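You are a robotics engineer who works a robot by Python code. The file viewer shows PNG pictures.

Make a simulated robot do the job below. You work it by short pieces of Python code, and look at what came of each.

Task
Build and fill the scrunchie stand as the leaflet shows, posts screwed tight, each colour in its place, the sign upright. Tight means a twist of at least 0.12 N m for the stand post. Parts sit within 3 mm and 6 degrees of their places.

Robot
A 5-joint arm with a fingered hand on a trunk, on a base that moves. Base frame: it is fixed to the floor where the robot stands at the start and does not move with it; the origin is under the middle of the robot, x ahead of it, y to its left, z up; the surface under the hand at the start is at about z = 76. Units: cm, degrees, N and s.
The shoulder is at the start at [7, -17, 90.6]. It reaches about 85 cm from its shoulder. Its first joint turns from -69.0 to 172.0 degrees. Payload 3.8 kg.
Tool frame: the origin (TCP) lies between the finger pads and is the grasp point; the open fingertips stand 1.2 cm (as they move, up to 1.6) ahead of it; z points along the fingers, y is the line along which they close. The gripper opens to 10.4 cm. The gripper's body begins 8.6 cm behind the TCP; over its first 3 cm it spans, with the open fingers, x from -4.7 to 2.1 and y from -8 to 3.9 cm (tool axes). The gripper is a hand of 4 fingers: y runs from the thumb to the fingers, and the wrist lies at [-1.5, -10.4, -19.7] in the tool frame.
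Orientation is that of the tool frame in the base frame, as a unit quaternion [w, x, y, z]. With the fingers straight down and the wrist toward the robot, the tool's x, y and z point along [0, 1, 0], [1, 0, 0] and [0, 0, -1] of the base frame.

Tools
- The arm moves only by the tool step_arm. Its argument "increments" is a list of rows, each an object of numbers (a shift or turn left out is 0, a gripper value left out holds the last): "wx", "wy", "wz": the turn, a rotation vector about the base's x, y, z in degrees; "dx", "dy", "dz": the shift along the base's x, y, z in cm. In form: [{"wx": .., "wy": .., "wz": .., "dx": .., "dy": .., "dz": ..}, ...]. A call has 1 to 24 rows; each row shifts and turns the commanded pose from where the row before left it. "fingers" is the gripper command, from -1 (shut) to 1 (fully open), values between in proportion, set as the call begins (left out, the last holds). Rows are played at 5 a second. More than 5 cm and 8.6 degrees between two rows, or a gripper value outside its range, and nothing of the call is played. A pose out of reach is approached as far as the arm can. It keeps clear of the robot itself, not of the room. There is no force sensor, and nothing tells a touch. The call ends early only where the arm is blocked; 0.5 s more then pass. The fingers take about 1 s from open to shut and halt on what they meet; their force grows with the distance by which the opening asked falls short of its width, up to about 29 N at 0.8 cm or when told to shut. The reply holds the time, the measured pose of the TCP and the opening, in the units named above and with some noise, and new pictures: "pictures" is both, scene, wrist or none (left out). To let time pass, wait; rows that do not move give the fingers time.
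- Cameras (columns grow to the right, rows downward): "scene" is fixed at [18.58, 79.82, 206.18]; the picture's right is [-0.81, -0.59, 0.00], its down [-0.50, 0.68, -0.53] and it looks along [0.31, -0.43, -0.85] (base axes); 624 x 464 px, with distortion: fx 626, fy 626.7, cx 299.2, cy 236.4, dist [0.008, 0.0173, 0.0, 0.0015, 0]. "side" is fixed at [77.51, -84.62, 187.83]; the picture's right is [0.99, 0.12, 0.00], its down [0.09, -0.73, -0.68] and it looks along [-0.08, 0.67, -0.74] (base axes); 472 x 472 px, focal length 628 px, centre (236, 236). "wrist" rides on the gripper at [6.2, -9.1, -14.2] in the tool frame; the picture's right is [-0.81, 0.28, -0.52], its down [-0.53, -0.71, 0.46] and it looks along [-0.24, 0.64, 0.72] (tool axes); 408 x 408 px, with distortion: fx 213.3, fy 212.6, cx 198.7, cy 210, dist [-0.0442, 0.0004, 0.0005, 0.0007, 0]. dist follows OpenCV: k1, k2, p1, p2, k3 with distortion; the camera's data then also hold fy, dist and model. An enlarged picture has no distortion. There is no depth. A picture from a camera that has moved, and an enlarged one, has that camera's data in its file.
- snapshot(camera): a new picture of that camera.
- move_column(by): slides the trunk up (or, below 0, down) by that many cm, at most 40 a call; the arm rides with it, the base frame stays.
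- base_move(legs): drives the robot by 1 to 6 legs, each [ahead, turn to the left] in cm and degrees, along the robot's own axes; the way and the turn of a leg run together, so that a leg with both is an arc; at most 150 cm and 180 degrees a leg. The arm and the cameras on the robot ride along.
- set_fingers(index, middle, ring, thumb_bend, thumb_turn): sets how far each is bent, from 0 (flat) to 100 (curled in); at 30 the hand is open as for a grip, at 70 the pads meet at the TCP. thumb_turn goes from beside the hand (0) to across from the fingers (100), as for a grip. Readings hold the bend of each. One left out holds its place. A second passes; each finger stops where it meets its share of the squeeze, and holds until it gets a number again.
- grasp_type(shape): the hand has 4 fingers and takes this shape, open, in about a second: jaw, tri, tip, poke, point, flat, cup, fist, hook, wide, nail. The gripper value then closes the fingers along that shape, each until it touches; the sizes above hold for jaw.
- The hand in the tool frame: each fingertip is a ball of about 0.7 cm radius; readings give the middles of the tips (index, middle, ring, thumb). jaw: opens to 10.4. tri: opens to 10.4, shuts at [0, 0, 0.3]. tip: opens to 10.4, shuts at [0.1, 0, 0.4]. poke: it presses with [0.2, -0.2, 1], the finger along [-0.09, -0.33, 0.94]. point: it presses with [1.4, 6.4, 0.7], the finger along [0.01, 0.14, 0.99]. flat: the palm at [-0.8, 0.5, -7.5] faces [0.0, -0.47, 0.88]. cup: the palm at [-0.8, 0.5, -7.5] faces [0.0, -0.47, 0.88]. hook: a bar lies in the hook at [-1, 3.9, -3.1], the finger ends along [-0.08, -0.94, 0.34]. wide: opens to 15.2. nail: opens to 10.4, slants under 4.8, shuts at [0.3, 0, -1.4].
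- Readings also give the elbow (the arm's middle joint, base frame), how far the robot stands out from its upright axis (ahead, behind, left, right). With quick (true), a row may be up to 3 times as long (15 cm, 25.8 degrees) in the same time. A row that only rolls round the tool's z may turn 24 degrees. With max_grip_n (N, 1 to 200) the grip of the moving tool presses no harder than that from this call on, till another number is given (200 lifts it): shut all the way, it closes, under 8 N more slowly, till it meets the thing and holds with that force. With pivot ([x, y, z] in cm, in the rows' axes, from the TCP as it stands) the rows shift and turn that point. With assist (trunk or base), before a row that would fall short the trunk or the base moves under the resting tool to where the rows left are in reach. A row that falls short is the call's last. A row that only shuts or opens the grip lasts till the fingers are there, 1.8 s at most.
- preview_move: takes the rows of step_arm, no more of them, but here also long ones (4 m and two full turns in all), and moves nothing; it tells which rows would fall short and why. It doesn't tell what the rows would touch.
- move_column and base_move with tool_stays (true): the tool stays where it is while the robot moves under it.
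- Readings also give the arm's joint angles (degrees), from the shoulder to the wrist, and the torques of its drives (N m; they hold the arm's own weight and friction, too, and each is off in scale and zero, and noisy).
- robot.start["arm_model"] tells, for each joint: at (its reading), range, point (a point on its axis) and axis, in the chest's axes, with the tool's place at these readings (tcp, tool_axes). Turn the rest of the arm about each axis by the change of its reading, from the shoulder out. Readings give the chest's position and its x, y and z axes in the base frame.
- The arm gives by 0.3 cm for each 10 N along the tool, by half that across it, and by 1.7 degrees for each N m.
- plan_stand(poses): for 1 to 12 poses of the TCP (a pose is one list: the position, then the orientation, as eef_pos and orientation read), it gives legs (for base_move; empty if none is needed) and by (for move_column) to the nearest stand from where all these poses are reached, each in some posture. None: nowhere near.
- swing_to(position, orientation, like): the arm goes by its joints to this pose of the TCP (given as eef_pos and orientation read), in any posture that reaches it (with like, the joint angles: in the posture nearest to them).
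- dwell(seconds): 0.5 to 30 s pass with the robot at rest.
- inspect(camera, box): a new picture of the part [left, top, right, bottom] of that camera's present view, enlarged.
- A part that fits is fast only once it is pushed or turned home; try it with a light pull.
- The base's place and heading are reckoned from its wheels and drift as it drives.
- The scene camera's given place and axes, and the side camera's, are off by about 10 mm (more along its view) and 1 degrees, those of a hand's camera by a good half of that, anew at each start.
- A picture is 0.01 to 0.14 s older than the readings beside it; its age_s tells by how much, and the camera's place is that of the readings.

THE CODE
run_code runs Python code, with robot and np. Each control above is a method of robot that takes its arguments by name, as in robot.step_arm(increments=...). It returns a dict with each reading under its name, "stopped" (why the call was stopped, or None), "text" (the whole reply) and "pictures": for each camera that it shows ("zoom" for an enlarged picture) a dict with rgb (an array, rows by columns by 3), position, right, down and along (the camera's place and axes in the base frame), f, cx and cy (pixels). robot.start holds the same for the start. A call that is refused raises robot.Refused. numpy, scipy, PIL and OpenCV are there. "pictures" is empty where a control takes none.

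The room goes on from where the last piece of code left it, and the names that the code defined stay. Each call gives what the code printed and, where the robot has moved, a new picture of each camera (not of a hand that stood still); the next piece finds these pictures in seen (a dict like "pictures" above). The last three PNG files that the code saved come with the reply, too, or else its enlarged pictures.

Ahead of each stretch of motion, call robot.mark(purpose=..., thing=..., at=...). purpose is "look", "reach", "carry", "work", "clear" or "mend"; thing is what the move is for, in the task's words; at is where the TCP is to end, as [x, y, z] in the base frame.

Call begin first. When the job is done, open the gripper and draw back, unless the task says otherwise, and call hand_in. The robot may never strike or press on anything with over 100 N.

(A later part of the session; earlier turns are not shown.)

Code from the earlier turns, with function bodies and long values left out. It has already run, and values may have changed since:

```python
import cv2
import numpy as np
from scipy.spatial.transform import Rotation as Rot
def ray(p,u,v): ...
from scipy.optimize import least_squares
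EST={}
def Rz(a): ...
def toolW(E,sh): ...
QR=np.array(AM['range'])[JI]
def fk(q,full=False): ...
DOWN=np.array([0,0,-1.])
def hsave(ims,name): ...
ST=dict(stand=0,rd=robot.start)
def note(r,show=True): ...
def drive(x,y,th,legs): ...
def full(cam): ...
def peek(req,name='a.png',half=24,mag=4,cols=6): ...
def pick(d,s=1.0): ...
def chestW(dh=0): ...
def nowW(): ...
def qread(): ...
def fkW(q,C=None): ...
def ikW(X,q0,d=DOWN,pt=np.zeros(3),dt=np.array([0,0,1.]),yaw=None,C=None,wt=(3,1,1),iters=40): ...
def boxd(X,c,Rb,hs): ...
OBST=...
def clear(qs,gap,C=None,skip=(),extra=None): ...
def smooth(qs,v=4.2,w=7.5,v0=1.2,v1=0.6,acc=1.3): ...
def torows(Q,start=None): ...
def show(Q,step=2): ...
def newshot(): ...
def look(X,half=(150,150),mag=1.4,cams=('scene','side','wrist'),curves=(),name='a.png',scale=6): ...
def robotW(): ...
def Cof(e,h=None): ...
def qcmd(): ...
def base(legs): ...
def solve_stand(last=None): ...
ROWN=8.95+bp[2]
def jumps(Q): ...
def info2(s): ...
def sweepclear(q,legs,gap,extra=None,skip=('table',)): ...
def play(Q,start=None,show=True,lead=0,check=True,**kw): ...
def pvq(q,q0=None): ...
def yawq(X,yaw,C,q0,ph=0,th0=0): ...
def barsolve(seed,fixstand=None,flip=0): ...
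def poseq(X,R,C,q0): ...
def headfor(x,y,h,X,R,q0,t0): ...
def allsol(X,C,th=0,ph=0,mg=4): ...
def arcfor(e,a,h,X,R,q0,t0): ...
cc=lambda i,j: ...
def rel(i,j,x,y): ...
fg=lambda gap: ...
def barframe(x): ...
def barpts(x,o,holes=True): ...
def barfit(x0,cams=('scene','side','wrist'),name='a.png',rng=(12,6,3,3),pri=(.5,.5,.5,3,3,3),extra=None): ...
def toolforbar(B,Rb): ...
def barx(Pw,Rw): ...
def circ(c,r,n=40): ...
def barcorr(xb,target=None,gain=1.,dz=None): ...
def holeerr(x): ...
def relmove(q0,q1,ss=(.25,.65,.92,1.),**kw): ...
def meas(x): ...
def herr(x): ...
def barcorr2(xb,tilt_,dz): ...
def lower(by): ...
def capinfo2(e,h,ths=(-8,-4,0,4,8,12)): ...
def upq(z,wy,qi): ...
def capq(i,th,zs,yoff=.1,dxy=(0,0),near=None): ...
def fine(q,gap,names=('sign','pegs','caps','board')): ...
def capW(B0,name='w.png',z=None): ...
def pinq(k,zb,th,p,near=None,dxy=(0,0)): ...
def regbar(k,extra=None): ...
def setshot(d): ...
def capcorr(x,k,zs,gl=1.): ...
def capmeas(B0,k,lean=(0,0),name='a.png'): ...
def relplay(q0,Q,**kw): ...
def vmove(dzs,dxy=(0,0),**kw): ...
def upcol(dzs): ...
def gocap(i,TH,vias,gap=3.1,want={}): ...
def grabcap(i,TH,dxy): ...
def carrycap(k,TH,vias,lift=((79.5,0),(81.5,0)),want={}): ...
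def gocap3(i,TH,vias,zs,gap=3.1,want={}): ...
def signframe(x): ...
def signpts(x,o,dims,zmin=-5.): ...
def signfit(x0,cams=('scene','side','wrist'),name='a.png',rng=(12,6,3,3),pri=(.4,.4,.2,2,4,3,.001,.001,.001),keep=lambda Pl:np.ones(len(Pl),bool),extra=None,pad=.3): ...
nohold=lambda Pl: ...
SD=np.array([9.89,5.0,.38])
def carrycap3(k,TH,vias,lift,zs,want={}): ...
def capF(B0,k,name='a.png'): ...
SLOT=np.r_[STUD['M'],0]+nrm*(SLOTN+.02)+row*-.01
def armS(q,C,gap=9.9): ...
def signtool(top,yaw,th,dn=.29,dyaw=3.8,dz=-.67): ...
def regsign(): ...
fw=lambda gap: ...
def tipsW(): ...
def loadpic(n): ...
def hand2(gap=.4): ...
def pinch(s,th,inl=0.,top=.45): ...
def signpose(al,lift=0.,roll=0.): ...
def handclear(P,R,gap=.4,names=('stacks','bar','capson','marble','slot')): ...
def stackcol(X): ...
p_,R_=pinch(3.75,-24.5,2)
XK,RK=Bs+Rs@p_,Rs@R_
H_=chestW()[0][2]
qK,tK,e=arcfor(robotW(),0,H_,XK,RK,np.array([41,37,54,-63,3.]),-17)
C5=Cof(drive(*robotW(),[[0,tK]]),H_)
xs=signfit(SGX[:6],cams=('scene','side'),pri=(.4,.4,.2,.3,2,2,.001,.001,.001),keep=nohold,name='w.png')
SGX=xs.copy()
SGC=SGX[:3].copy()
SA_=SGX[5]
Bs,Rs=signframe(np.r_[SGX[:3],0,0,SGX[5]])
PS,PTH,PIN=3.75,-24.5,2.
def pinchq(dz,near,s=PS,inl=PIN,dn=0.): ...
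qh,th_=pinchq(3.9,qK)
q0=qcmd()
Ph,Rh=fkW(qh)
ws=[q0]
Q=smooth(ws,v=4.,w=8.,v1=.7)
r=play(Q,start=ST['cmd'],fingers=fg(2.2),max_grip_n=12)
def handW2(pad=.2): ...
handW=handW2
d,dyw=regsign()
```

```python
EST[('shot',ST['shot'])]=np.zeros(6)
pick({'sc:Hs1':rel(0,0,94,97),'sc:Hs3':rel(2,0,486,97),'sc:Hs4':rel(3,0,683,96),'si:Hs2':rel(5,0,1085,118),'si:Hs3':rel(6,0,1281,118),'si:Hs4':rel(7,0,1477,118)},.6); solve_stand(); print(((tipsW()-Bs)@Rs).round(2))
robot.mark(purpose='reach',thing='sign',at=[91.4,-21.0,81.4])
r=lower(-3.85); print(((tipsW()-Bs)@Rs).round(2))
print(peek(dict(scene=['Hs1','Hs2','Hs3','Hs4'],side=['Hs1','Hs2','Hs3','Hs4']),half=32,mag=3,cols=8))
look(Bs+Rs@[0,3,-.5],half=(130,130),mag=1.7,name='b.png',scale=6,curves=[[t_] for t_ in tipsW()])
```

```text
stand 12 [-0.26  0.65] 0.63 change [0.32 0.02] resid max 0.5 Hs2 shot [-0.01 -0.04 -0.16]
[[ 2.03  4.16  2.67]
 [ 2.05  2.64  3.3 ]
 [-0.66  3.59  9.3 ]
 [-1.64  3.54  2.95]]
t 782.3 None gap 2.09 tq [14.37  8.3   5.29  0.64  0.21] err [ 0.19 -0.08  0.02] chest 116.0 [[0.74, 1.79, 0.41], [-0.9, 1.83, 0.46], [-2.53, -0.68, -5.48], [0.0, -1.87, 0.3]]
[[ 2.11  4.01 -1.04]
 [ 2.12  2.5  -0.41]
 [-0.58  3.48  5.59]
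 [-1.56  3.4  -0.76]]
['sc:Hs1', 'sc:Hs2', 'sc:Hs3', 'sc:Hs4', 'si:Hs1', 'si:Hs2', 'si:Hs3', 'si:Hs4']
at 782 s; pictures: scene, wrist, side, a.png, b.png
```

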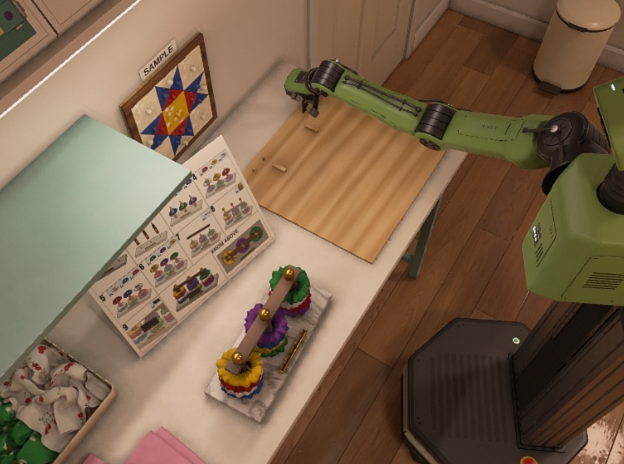

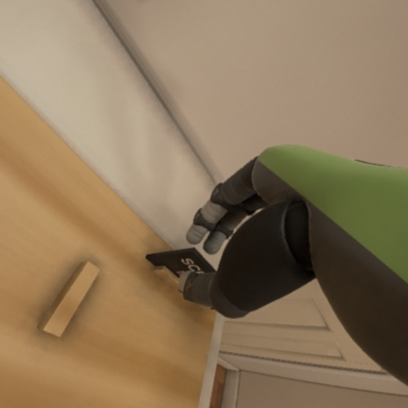

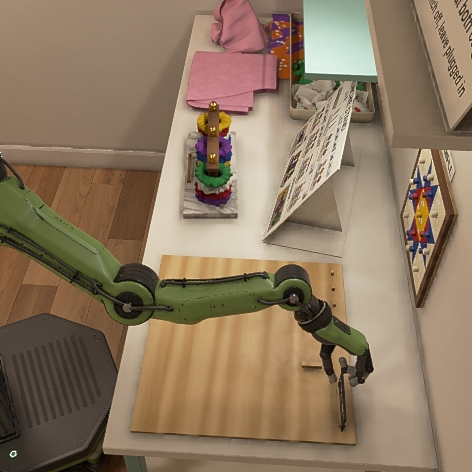

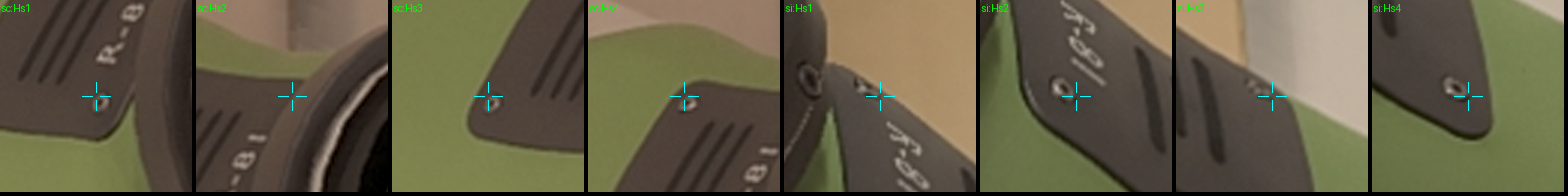

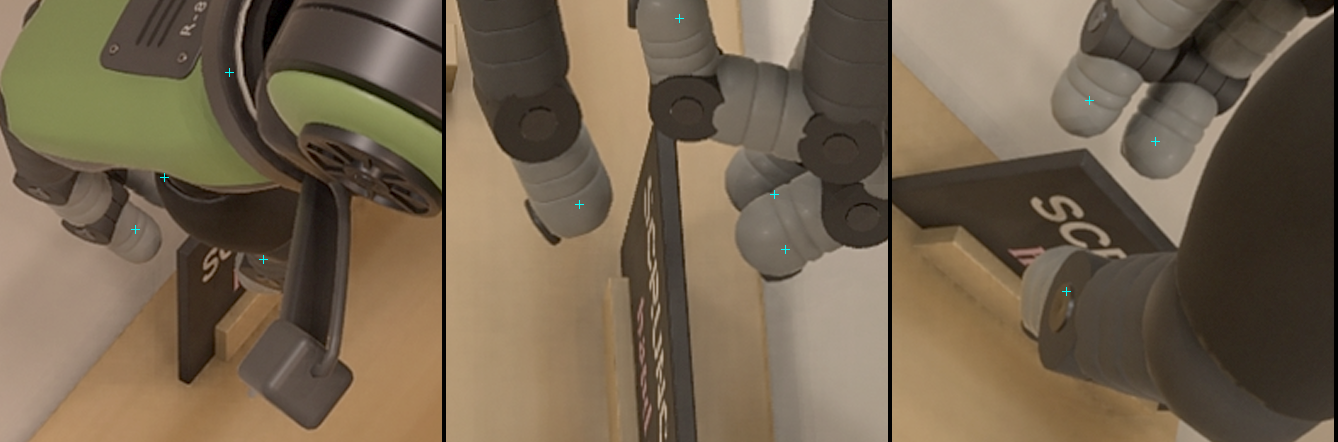

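```python
r=note(robot.step_arm(increments=[{}],fingers=-1,max_grip_n=12),False); newshot(); print(r['t'],r['finger_gap'],r['fingertips'],r['bend'])
setshot(np.array([-.15,.13,0]))
xs=signfit(SGX[:6],pri=(.5,.5,.3,4,6,4,.001,.001,.001),keep=nohold,name='w.png',rng=(16,8,4,3)); Bs2,Rs2=signframe(xs); print(((tipsW()-Bs2)@Rs2).round(2))
look(Bs+Rs@[0,3,-.5],half=(130,130),mag=1.7,name='b.png',scale=6,curves=[[t_] for t_ in tipsW()])
```

```text
784.0 0.08 [[0.93, 0.48, 0.41], [-0.96, 0.51, 0.25], [-2.54, -0.67, -6.05], [0.05, -0.96, 0.34]] [70.0, 71.0, 99.0, 68.0, 100.0]
sign [ 91.69 -23.37  81.93  -1.66  -0.69   4.38   9.89   5.     0.38] 0.23 [13, 35, 3, 16]
[[ 0.67  4.31 -1.21]
 [ 0.65  2.63 -0.34]
 [-0.65  3.6   6.06]
 [-0.79  3.55 -0.84]]
at 784 s; pictures: scene, wrist, side, w.png, b.png
```

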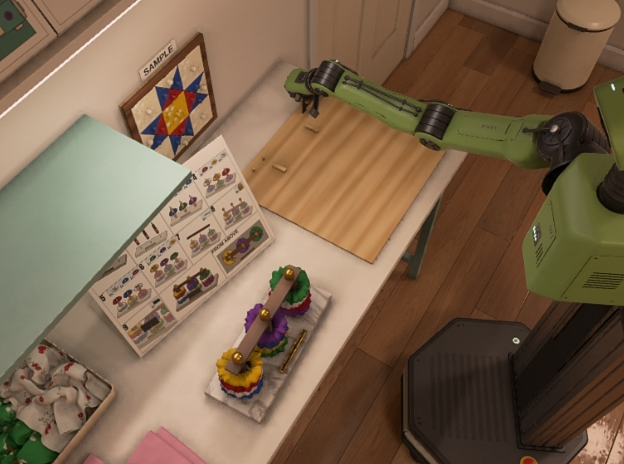

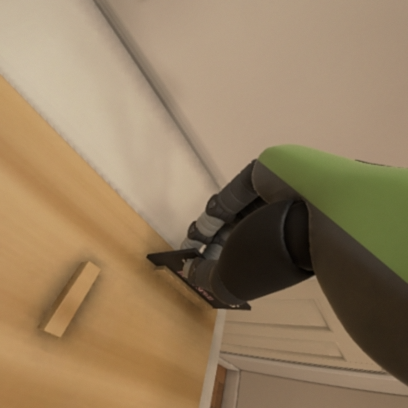

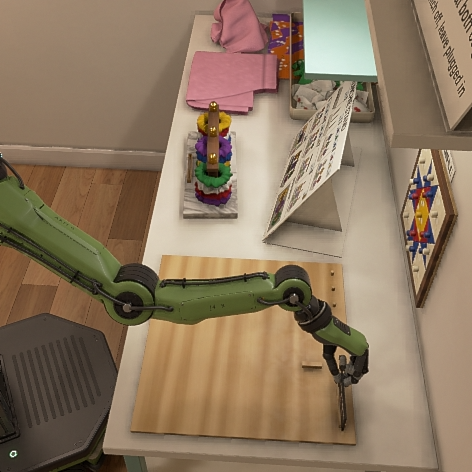

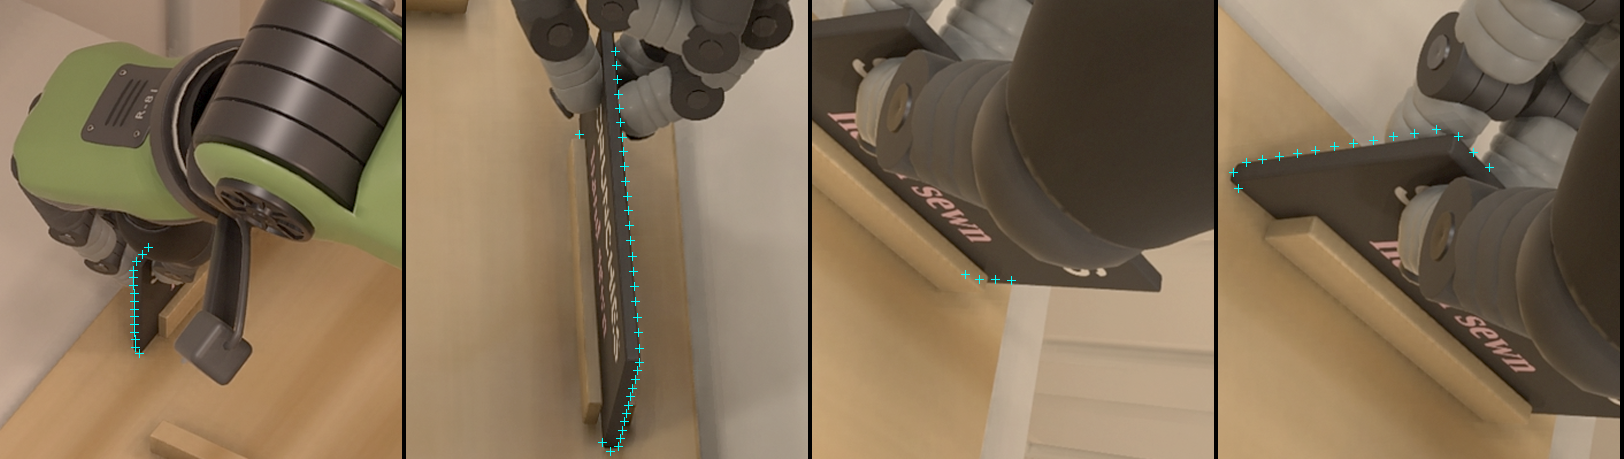

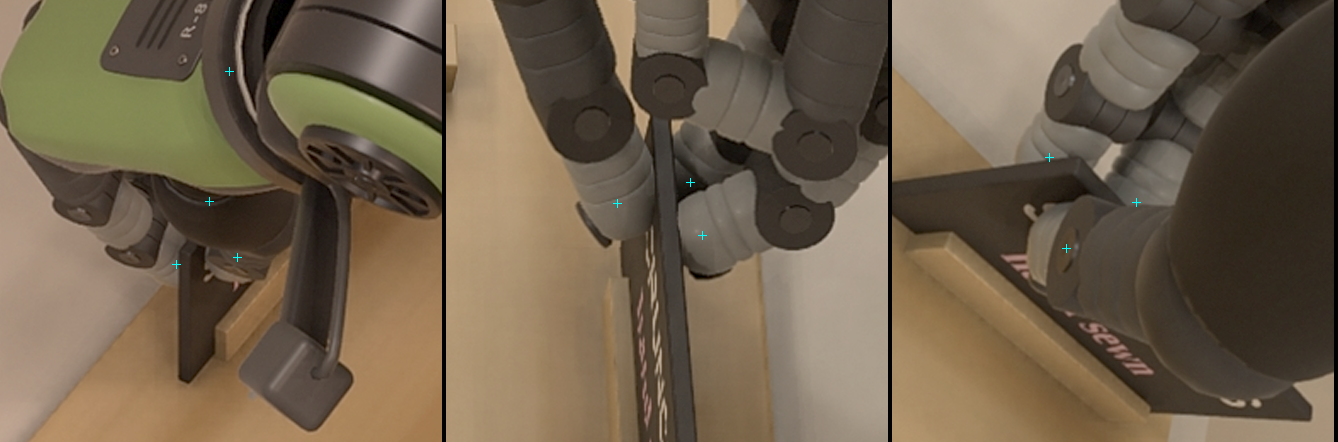

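```python
def planeof(c,a,b):
    p=full(c); o,d1=ray(p,*a); _,d2=ray(p,*b); n=np.cross(d1,d2); return n/np.linalg.norm(n),o
n1,o1=planeof('scene',(0,125),(170,0))
for uv in((368,0),(380,70),(392,135),(385,150),(472,150)):
    o,d_=ray(full('side'),*uv); t_=(o1-o)@n1/(d_@n1); print(uv,(o+t_*d_).round(0))
a=robot.snapshot(camera='scene')['pictures']['scene']['rgb']; b=robot.snapshot(camera='side')['pictures']['side']['rgb']
hsave([cv2.resize(a[:240,:330],None,fx=2.4,fy=2.4,interpolation=cv2.INTER_CUBIC),cv2.resize(b[:240,280:],None,fx=2.4,fy=2.4,interpolation=cv2.INTER_CUBIC)],'a.png')
```

```text
(368, 0) [ 87.  13. 140.]
(380, 70) [ 89.  -4. 138.]
(392, 135) [ 91. -17. 137.]
(385, 150) [ 89. -21. 138.]
(472, 150) [107.   1. 122.]
at 784 s; pictures: a.png
```

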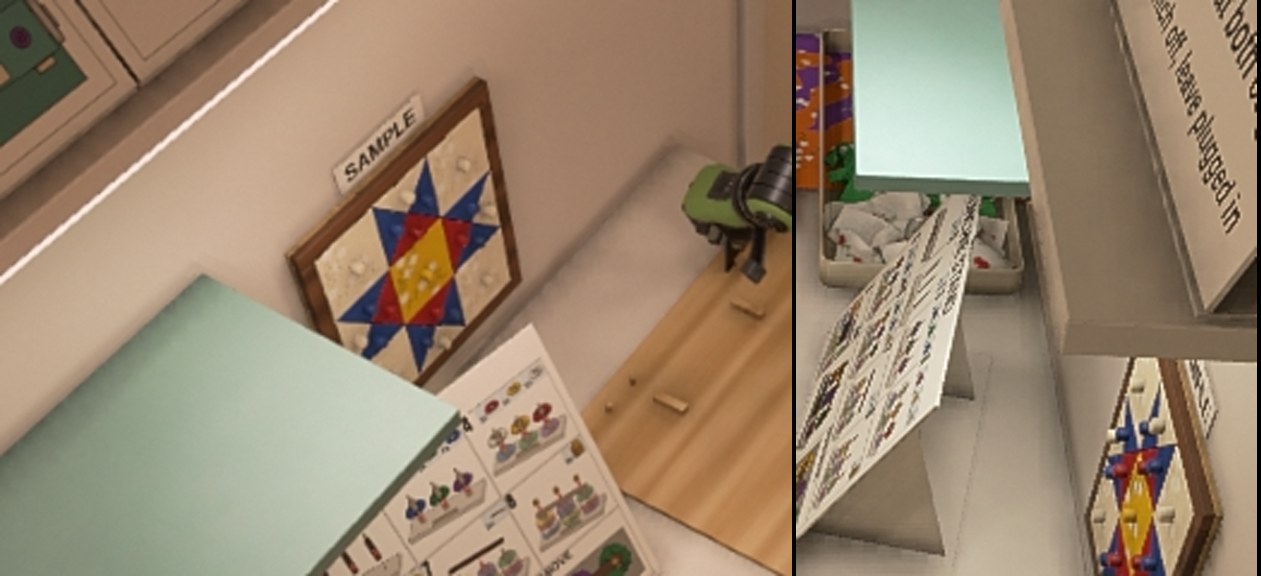

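```python
OBST['wshelf']=lambda X:boxd(X,np.array([97.,30,150]),Rz(np.radians(3.57)),[11.5,53,14.5])
Pw,Rw=toolW(EST,ST['shot']); Bs2,Rs2=signframe(np.r_[91.69,-23.37,81.9,-.5,-.5,4.2])
HSG=dict(p=Rw.T@(Bs2-Pw),R=Rw.T@Rs2); print(HSG)
def signsph(): return np.array([np.r_[HSG['p']+HSG['R']@[0,s,z],.6] for s in np.linspace(-4.5,4.5,7) for z in(-.5,-2.5,-4.5)])
def toolforsign(B,R): Rt=R@HSG['R'].T; return B-Rt@HSG['p'],Rt
ALP=4.
XL,RL=toolforsign(*signpose(ALP)); print(XL,handclear(XL,RL,.4,('stackc','bar','capson')))
E5=robotW()
for h in (131,133,135):
    q,t,e=arcfor(E5,0,h,XL,RL,np.array([-4,40,81,-106,87.]),79); print(h,round(t,1),q.round(1),round(e,2),pvq(q))
HS2=135.; qL,tL,_=arcfor(E5,0,HS2,XL,RL,np.array([-4,40,81,-106,87.]),79); E6=drive(*E5,[[0,tL]]); print(E6)
HT=141.; CT=Cof(E6,HT); u=np.r_[XL[:2]-np.array(E6[:2]),0]; u/=np.linalg.norm(u)
for back,z in((8,91.),(9,91.5),(10,91.)):
    Xg=CT[1].T@(np.r_[(XL-u*back)[:2],z]-CT[0]); Rg=CT[1].T@RL
    qT=least_squares(lambda q:np.r_[(fk(q)[0]-Xg)*10,np.degrees(Rot.from_matrix(fk(q)[1]@Rg.T).as_rotvec())*[1,1,.4]],qL,bounds=(QR[:,0]+5,QR[:,1]-5)).x
    P,R=fkW(qT,CT); out={}
    for s in np.linspace(0,1,25):
        for k_,v in clear([qT],.4,Cof(drive(*E5,[[0,tL*s]]),HT),extra=signsph(),skip=('sign','stackc')).items(): out[k_]=min(out.get(k_,9),v[0])
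    print(back,z,qT.round(0),np.degrees(Rot.from_matrix(R@RL.T).as_rotvec()).round(1),out, clear([qT],.4,Cof(E6,HS2+1.8),extra=signsph(),skip=('sign','stackc')))
print(clear([qcmd()],.4,Cof(E5,HT),extra=signsph(),skip=('sign',)))
```

```text
{'p': array([-3.519, -0.102,  0.959]), 'R': array([[ 0.02 ,  0.916, -0.401],
       [ 1.   , -0.01 ,  0.025],
       [ 0.019, -0.401, -0.916]])}
[50.801 43.085 82.832] {'stackc': 0.06, 'bar': 1.3, 'capson': 2.93}
131 77.1 [  -2.8   40.8   86.9 -110.8   85.7] 0.0 every row is in reach
133 78.3 [  -3.6   40.1   83.4 -107.5   87.3] 0.0 every row is in reach
135 79.6 [  -4.2   39.4   79.6 -104.    88.8] 0.0 every row is in reach
(np.float64(9.37692706698549), np.float64(-0.007972178880828212), np.float64(110.63436156795524))
8 91.0 [ -19.   39.  105. -110.   93.] [1.8 2.  9.1] {'stacks': 0.9, 'bar': 2.2, 'R': 3.2, 'capson': 2.2} {'table': (5.7, 0, 21), 'marble': (5.0, 0, 21), 'stacks': (5.7, 0, 2), 'slot': (5.5, 0, 27)}
9 91.5 [ -21.   39.  108. -110.   93.] [ 2.3  2.7 11.3] {'stacks': 2.1, 'R': 4.2, 'bar': 3.3, 'capson': 3.2} {'marble': (5.7, 0, 21)}
10 91.0 [ -22.   38.  109. -110.   94.] [ 2.4  3.6 10.6] {'stacks': 2.9, 'R': 4.5, 'bar': 3.7, 'capson': 3.6} {'table': (5.5, 0, 21)}
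{}
at 784 s; pictures: scene, wrist, side
```

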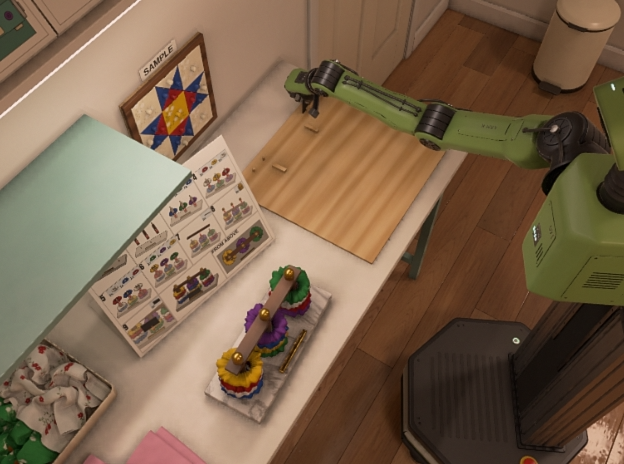

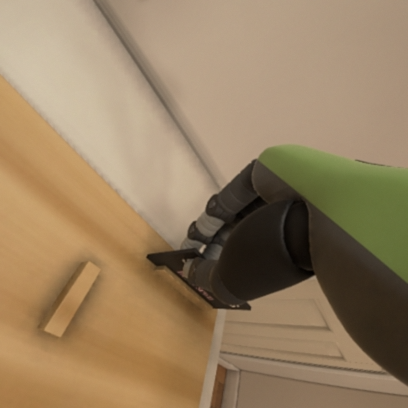

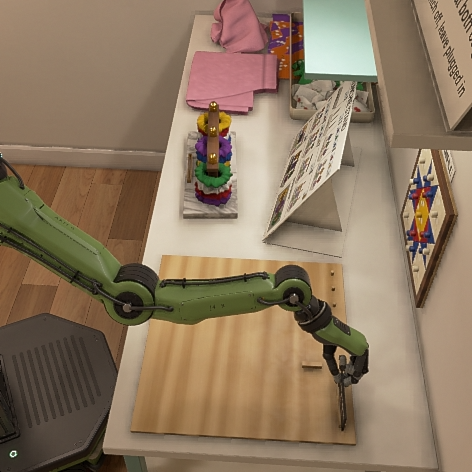

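```python
robot.mark(purpose='carry',thing='sign',at=[91.4,-21.0,106.4])
r=lower(25.0); print(r['bend'])
OBST['sign']=lambda X:boxd(X,np.r_[SGC[:2],77.55],Rz(np.radians(SA_)),[.55,4.2,.65])
def signx(Pw,Rw):
    Rb=Rw@HSG['R']; B=Pw+Rw@HSG['p']; y=np.degrees(np.arctan2(-Rb[0,1],Rb[1,1])); w=np.degrees(Rot.from_matrix(Rz(np.radians(-y))@Rb).as_rotvec()); return np.r_[B,w[0],w[1],y]
def inhand(x):
    Pw,Rw=toolW(EST,ST['shot']); B,R=signframe(x); print('   tips in sign',((tipsW()-B)@R)[[0,1,3]].round(2).tolist(),'turn in hand',np.degrees(Rot.from_matrix(HSG['R'].T@Rw.T@R).as_rotvec()).round(1)); return dict(p=Rw.T@(B-Pw),R=Rw.T@R)
x0=signx(*nowW()); print(x0.round(2))
xw=signfit(x0,cams=('wrist',),pri=(.15,.15,.15,6,8,6,.001,.001,.001),name='w.png',rng=(40,20,10,4,3)); _=inhand(xw)
look(x0[:3]-[0,0,2],half=(230,230),mag=1.0,name='b.png',scale=5)
```

```text
t 787.5 None gap 0.07 tq [15.27  8.69  5.28  0.66 -0.02] err [ 0.01 -0.11 -0.17] chest 140.77 [[0.86, 0.34, 0.4], [-0.89, 0.52, 0.46], [-2.53, -0.54, -6.51], [0.05, -0.96, 0.34]]
[70.0, 70.0, 100.0, 69.0, 100.0]
[ 91.71 -23.52 106.84  -0.67  -0.32   4.24]
sign [ 91.67 -23.6  106.79   0.37   1.     4.71   9.89   5.     0.38] 0.08 [14, 26]
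   tips in sign [[0.63, 4.28, -1.24], [0.75, 2.66, -0.56], [-0.7, 3.59, -0.91]] turn in hand [1.  1.3 0.5]
at 787 s; pictures: scene, wrist, side, w.png, b.png
```

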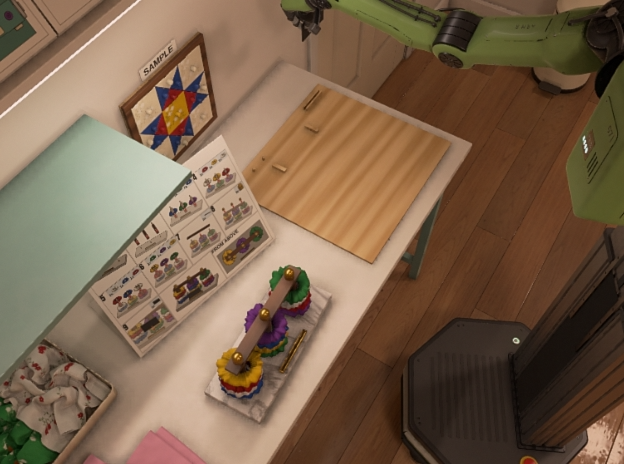

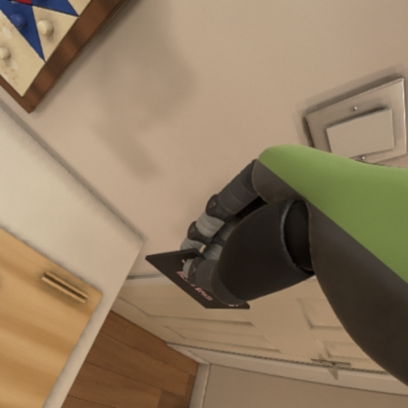

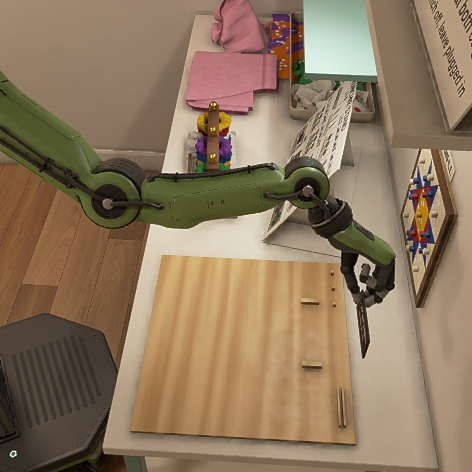

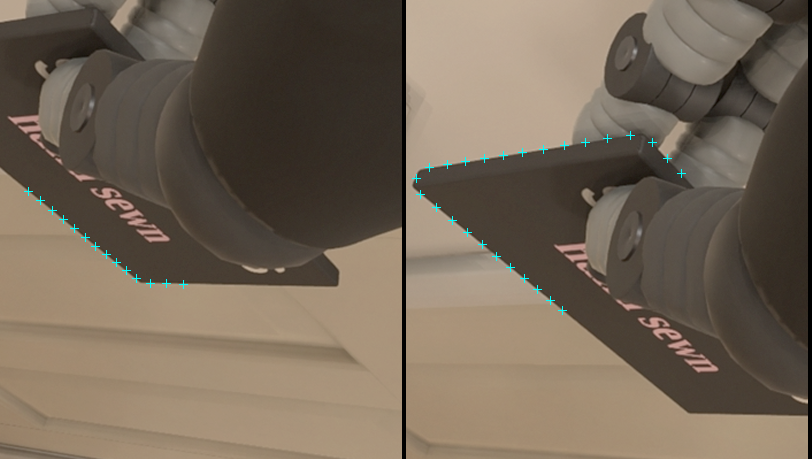

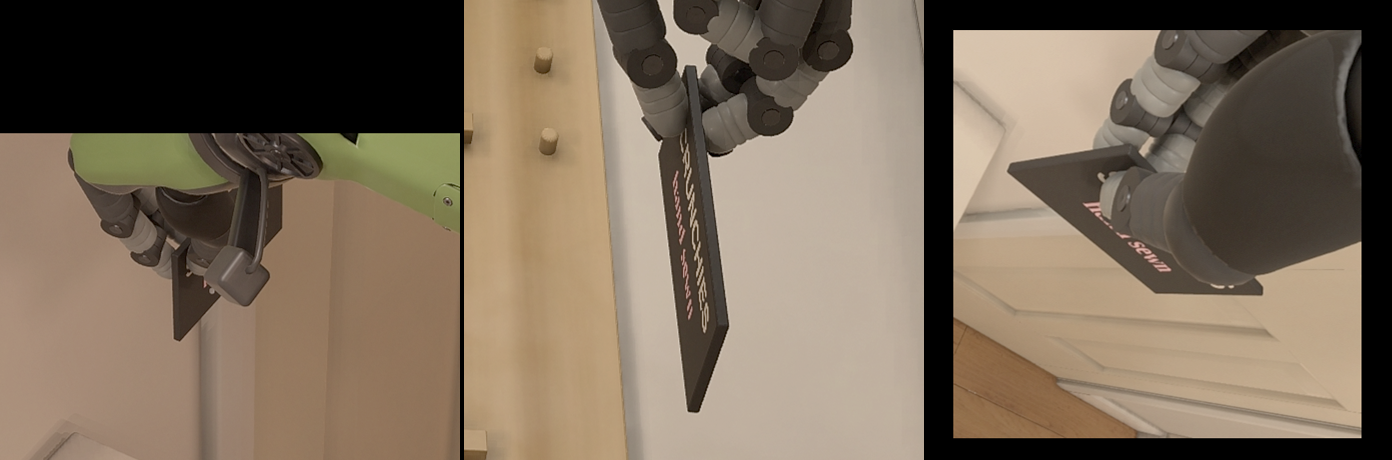

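```python
import inspect as _i
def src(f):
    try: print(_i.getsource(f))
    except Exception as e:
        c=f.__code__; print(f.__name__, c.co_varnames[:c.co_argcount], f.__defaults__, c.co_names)
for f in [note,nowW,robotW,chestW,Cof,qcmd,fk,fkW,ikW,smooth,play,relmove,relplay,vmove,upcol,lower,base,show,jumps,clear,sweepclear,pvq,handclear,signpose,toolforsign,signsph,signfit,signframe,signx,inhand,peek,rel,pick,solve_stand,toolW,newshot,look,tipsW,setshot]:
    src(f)
print(ST.keys())
print(qT,qL,tL,HS2,ALP,SLOT,ROWN,SD)
print(HSG)
```

```text
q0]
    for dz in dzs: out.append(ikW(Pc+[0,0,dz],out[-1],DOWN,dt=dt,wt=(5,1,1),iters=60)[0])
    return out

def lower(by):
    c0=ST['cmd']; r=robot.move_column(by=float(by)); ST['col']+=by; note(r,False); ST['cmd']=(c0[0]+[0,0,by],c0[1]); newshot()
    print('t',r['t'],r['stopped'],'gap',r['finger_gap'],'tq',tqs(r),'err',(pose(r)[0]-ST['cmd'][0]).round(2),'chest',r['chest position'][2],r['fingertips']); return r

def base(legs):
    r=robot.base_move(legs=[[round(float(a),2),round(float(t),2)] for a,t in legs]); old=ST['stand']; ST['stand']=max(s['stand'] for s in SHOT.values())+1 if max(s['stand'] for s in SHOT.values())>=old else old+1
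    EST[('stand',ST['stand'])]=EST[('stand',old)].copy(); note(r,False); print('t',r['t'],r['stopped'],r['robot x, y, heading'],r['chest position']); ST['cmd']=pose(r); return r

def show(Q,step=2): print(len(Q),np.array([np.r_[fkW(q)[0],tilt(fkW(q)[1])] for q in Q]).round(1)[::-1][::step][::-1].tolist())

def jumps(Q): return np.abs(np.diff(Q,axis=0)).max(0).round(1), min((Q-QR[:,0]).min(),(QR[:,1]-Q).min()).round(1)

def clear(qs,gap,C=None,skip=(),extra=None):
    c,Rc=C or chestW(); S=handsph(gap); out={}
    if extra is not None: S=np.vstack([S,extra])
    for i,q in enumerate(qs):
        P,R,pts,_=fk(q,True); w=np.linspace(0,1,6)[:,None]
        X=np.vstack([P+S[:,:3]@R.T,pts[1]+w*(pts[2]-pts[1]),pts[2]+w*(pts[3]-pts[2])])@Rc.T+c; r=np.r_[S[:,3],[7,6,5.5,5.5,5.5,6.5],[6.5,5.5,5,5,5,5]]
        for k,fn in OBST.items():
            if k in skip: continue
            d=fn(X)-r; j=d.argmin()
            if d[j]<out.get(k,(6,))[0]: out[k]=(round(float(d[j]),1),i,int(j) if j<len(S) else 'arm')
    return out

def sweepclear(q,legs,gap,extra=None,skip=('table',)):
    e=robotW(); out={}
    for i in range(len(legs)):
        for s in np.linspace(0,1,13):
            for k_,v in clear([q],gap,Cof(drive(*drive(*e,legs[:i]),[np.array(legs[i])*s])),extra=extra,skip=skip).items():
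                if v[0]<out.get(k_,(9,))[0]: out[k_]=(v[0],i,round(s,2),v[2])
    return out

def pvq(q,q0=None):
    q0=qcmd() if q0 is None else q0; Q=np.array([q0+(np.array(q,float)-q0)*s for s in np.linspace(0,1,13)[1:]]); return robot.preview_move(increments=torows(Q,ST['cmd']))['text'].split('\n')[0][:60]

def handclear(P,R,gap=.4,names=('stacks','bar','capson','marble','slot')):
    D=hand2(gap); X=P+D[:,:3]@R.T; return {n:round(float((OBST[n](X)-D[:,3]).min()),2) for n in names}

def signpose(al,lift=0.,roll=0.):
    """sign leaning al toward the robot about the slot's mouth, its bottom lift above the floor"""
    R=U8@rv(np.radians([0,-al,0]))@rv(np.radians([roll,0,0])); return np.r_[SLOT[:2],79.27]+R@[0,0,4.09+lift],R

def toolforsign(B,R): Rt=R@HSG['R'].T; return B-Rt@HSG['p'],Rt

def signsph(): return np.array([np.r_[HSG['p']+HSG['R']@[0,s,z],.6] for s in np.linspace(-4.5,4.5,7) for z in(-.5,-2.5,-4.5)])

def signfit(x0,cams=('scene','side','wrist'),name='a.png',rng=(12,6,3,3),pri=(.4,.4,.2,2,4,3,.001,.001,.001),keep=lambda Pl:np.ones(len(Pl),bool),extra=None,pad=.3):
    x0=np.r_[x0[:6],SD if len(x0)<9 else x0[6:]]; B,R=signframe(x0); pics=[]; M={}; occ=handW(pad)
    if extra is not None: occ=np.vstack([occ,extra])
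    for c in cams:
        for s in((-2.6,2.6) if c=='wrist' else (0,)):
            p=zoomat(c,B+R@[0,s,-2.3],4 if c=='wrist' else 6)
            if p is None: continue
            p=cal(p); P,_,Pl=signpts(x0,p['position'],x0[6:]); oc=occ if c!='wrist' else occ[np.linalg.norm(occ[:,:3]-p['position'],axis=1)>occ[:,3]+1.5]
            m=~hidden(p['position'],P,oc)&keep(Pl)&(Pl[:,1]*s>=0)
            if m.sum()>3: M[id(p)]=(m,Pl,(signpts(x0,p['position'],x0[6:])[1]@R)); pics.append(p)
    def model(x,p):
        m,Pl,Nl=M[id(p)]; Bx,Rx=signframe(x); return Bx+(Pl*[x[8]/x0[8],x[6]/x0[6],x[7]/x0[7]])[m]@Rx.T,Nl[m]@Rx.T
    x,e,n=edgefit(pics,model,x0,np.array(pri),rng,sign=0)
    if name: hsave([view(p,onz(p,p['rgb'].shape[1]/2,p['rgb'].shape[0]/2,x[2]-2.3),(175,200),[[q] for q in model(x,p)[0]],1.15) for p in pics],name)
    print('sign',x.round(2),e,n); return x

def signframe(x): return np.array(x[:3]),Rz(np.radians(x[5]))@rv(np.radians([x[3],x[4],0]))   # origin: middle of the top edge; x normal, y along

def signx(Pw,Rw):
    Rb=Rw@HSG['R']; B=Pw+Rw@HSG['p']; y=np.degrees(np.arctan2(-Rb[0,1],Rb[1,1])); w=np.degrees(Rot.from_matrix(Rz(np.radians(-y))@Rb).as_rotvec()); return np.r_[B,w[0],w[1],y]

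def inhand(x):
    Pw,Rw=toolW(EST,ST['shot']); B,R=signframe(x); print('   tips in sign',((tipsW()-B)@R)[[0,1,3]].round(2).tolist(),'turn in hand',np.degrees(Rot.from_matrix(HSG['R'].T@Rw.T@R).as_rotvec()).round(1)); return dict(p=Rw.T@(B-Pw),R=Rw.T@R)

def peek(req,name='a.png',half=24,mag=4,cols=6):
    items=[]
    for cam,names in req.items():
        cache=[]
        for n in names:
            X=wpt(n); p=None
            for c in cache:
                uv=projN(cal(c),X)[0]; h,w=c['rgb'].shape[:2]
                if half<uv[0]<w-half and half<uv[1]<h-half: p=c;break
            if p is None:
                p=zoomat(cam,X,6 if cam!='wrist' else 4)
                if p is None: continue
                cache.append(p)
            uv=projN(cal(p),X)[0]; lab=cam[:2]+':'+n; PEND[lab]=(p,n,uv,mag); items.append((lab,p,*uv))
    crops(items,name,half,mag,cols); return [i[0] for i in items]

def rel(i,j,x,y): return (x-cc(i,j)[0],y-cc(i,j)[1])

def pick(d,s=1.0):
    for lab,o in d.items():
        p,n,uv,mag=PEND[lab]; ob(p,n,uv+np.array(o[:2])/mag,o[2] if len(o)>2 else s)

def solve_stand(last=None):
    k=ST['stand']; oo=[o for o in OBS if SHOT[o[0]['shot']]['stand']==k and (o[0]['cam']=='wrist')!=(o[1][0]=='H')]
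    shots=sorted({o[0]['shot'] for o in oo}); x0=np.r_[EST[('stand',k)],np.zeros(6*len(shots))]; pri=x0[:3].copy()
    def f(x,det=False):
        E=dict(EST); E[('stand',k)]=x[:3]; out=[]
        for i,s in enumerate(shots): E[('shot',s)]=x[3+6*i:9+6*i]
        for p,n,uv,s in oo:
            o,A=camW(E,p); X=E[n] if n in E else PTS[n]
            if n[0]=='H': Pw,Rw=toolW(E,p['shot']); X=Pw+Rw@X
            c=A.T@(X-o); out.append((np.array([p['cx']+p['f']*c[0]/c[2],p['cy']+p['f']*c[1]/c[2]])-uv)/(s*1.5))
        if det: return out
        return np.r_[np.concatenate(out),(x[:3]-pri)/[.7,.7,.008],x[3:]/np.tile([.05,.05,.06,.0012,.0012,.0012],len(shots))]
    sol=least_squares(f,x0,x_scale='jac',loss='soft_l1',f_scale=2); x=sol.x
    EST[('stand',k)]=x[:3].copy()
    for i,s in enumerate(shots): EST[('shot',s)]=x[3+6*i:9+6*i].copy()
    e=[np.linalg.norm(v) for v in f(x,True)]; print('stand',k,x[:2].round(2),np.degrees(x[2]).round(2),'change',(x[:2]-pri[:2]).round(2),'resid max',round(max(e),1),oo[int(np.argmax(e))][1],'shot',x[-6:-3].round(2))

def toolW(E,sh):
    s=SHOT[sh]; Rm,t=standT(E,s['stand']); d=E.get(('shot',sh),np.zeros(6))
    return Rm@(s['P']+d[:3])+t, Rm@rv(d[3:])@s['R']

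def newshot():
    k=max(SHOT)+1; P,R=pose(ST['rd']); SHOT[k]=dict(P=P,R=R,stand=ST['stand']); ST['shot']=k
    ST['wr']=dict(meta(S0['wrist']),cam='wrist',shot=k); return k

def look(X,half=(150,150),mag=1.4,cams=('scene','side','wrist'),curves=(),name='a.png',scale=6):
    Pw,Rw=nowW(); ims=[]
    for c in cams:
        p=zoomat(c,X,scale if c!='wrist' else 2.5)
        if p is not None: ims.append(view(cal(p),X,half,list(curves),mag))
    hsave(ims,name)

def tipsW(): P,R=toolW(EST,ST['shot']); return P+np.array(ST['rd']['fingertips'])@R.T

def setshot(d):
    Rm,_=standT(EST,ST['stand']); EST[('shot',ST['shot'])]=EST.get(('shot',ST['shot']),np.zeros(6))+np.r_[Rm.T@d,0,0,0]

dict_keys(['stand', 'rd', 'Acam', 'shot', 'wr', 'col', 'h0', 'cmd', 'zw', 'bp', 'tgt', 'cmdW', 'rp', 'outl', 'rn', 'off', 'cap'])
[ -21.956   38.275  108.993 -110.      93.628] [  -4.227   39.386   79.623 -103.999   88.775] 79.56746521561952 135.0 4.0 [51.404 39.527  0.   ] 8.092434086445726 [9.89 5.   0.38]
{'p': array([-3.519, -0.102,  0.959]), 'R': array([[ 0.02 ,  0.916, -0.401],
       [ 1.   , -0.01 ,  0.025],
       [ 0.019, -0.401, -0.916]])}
at 787 s; pictures: none, as the robot has not moved
```

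```python
from PIL import Image
a=robot.snapshot(camera='scene')['pictures']['scene']['rgb']; b=robot.snapshot(camera='side')['pictures']['side']['rgb']; c=robot.snapshot(camera='wrist')['pictures']['wrist']['rgb']
H=472; im=np.zeros((H,624+472+408,3),np.uint8); im[:464,:624]=a; im[:472,624:1096]=b; im[:408,1096:]=c
Image.fromarray(im).save('ov.png')
print(ST['rd']['text'])
print(qcmd(),robotW(),ST['col'],ST['h0'])
```

```text
t: 787.5
eef_pos: [91.41, -20.92, 106.27]
orientation: [0.163, 0.675, 0.707, -0.134]
finger_gap: 0.07
shape: tri
bend: [70.0, 70.0, 100.0, 69.0, 100.0]
fingertips: [[0.86, 0.34, 0.4], [-0.89, 0.52, 0.46], [-2.53, -0.54, -6.51], [0.05, -0.96, 0.34]]
joint angles: [42.0, 36.1, 0.0, 53.0, 0.0, -63.1, 2.6]
joint torques: [15.27, 8.69, 0.17, 5.28, -0.16, 0.66, -0.02]
elbow: [51.9, -18.05, 122.31]
trunk travel left (down, up): [-86.2, 7.8]
robot x, y, heading: [9.35, -0.4, 30.2]
stands out: [65.8, 27.2, 30.9, 62.6]
chest position: [9.48, -0.11, 140.77]
chest axes: [[0.8622, 0.5066, -0.0002], [-0.5066, 0.8622, 0.0004], [0.0004, -0.0002, 1.0]]
[ 41.468  36.041  53.341 -62.81    3.013] (np.float64(9.388937372922465), np.float64(-0.008839676027958649), np.float64(31.067322430502767)) 50.449999999999996 90.6
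at 787 s; pictures: ov.png
```

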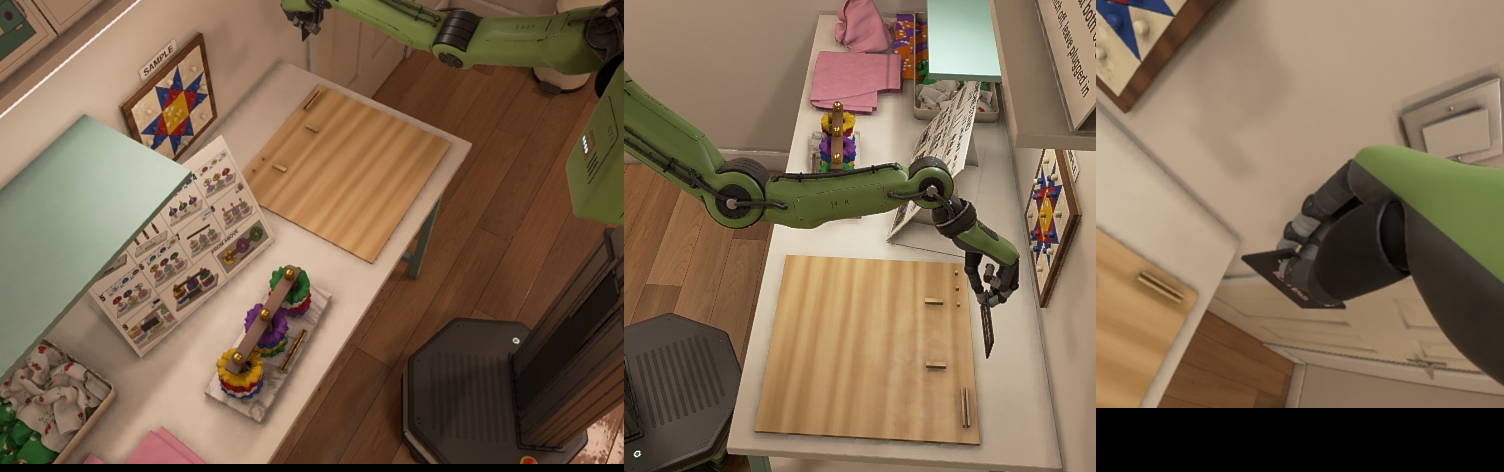

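```python
z1=robot.inspect(camera='scene',box=[130,215,290,345])['pictures']['zoom']['rgb']
Image.fromarray(z1).save('leaf.png')
xw=signfit(xw,name='b.png'); HSG=inhand(xw)
q0=qcmd()
Qf=smooth([q0,qT]); show(Qf,2); print(jumps(Qf))
print(clear(Qf,.4,extra=signsph()))
print(sweepclear(qT,[[0,tL]],.4,extra=signsph()))
print(chestW())
```

```text
sign [ 91.78 -23.43 106.78  -1.08   1.08   4.66   9.89   5.     0.38] 0.39 [18, 56, 3, 17]
   tips in sign [[0.5, 4.15, -1.13], [0.62, 2.51, -0.48], [-0.83, 3.45, -0.82]] turn in hand [-0.4  1.4  0.4]
14 [[88.1, -20.2, 103.1, 21.9], [81.6, -21.2, 98.4, 19.7], [74.4, -22.3, 94.6, 19.3], [66.7, -23.8, 92.0, 19.7], [59.0, -25.5, 90.8, 20.2], [53.5, -26.8, 90.8, 20.5], [50.9, -27.5, 91.0, 20.6]]
(array([5.7, 0.2, 5. , 4.3, 8.2]), np.float64(5.0))
{}
{'R': (4.8, 0, np.float64(0.83), 2), 'stacks': (3.4, 0, np.float64(0.83), 39), 'bar': (4.4, 0, np.float64(0.75), 1), 'capson': (3.8, 0, np.float64(0.83), 2), 'stackc': (3.7, 0, np.float64(0.83), 39)}
(array([  9.389,  -0.009, 141.05 ]), array([[ 0.857, -0.516,  0.   ],
       [ 0.516,  0.857,  0.   ],
       [ 0.   ,  0.   ,  1.   ]]))
at 787 s; pictures: leaf.png, b.png
```

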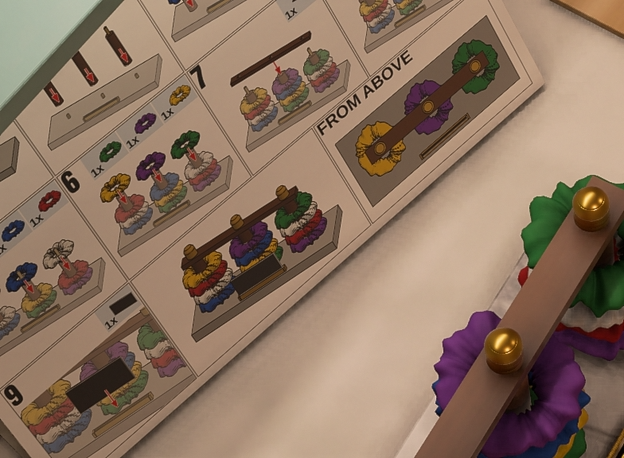

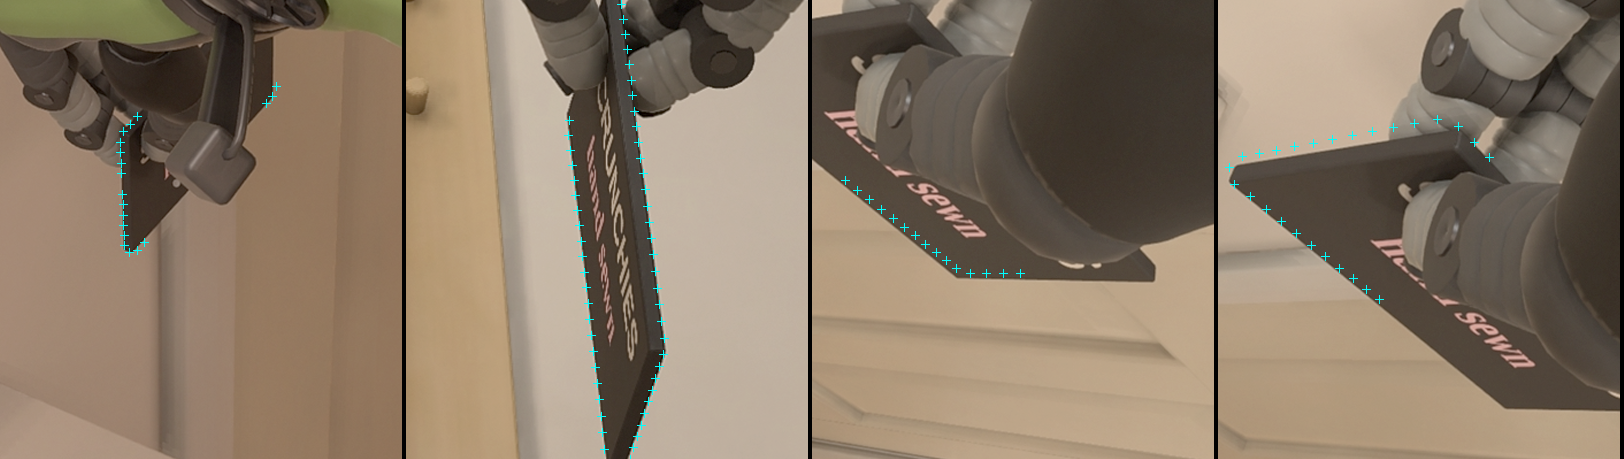

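```python
Bs,Rs=signpose(ALP); Pt,Rt=toolforsign(Bs,Rs)
robot.mark(purpose='carry',thing='sign',at=[float(v) for v in (Pt+[0,0,6]).round(1)])
Qf=smooth([qcmd(),qT],v=3.6,w=7.0); print(len(Qf))
r=play(Qf,start=ST['cmd']); newshot()
print(r['fingertips'],r['finger_gap'])
Pw,Rw=nowW(); xs=signx(Pw,Rw); print(xs.round(2))
look(xs[:3]+[0,0,-2],name='a.png')
```

```text
15
t 791.0 gap 0.01 q [ -21.9   38.5  109.4 -110.4   93.4] tq [ 1.82  8.02  3.48 -0.52  0.04] err [ 0.16  0.14 -0.03] [-0.16 -0.07  0.21] world [ 51.09 -27.36  90.97] yaw -61.5
[[0.86, 0.34, 0.4], [-0.82, 0.56, 0.41], [-2.42, -0.42, -6.53], [0.05, -0.96, 0.34]] 0.01
[ 47.96 -29.01  91.24   2.73   0.1  -60.32]
at 791 s; pictures: scene, wrist, side, a.png
```

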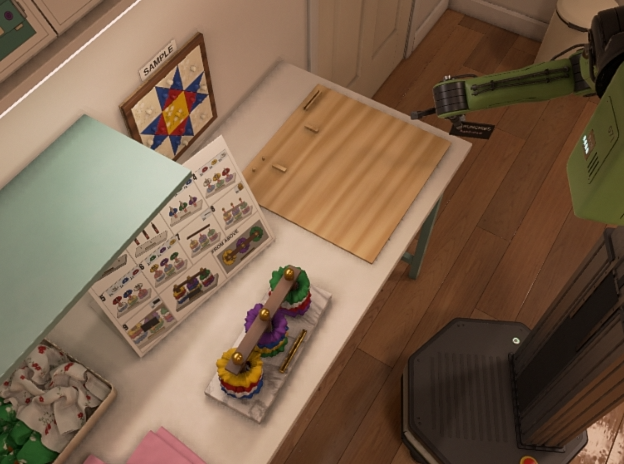

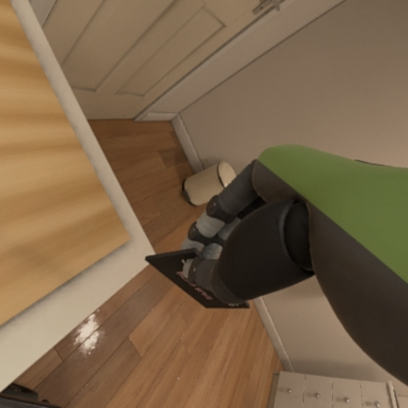

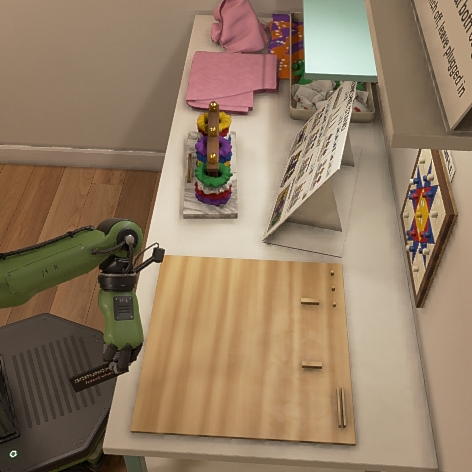

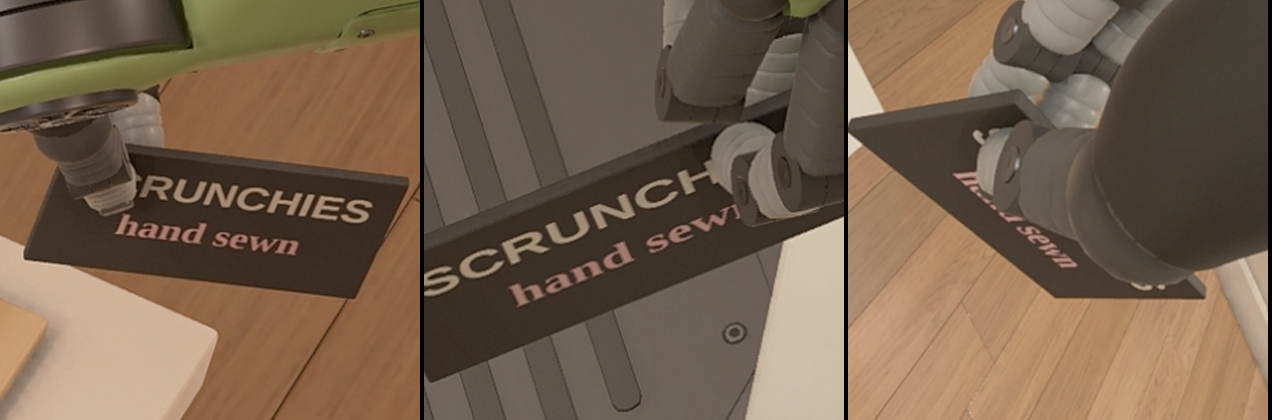

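```python
xs=signfit(xs,name='b.png',pri=(.6,.6,.5,3,4,3,.001,.001,.001),rng=(16,8,4,3)); H2=inhand(xs); print(H2,HSG)
print(robotW(), sweepclear(qcmd(),[[0,tL+.35]],.4,extra=signsph()))
```

```text
sign [ 47.68 -29.35  91.27   4.86   1.5  -59.51   9.89   5.     0.38] 0.38 [56, 47, 4, 13]
   tips in sign [[0.43, 4.51, -1.33], [0.55, 2.98, -0.61], [-0.92, 3.84, -1.03]] turn in hand [2.1 1.5 0.8]
{'p': array([-3.801,  0.143,  1.108]), 'R': array([[ 0.059,  0.903, -0.426],
       [ 0.997, -0.029,  0.075],
       [ 0.055, -0.429, -0.902]])} {'p': array([-3.412, -0.031,  0.985]), 'R': array([[ 0.036,  0.919, -0.394],
       [ 0.999, -0.018,  0.049],
       [ 0.038, -0.395, -0.918]])}
(np.float64(9.375931227630387), np.float64(0.004589023855490912), np.float64(31.067626771788206)) {'R': (4.9, 0, np.float64(0.83), 2), 'stacks': (3.4, 0, np.float64(0.83), 39), 'bar': (4.3, 0, np.float64(0.75), 1), 'capson': (3.9, 0, np.float64(0.83), 2), 'stackc': (3.8, 0, np.float64(0.83), 39)}
at 791 s; pictures: b.png
```

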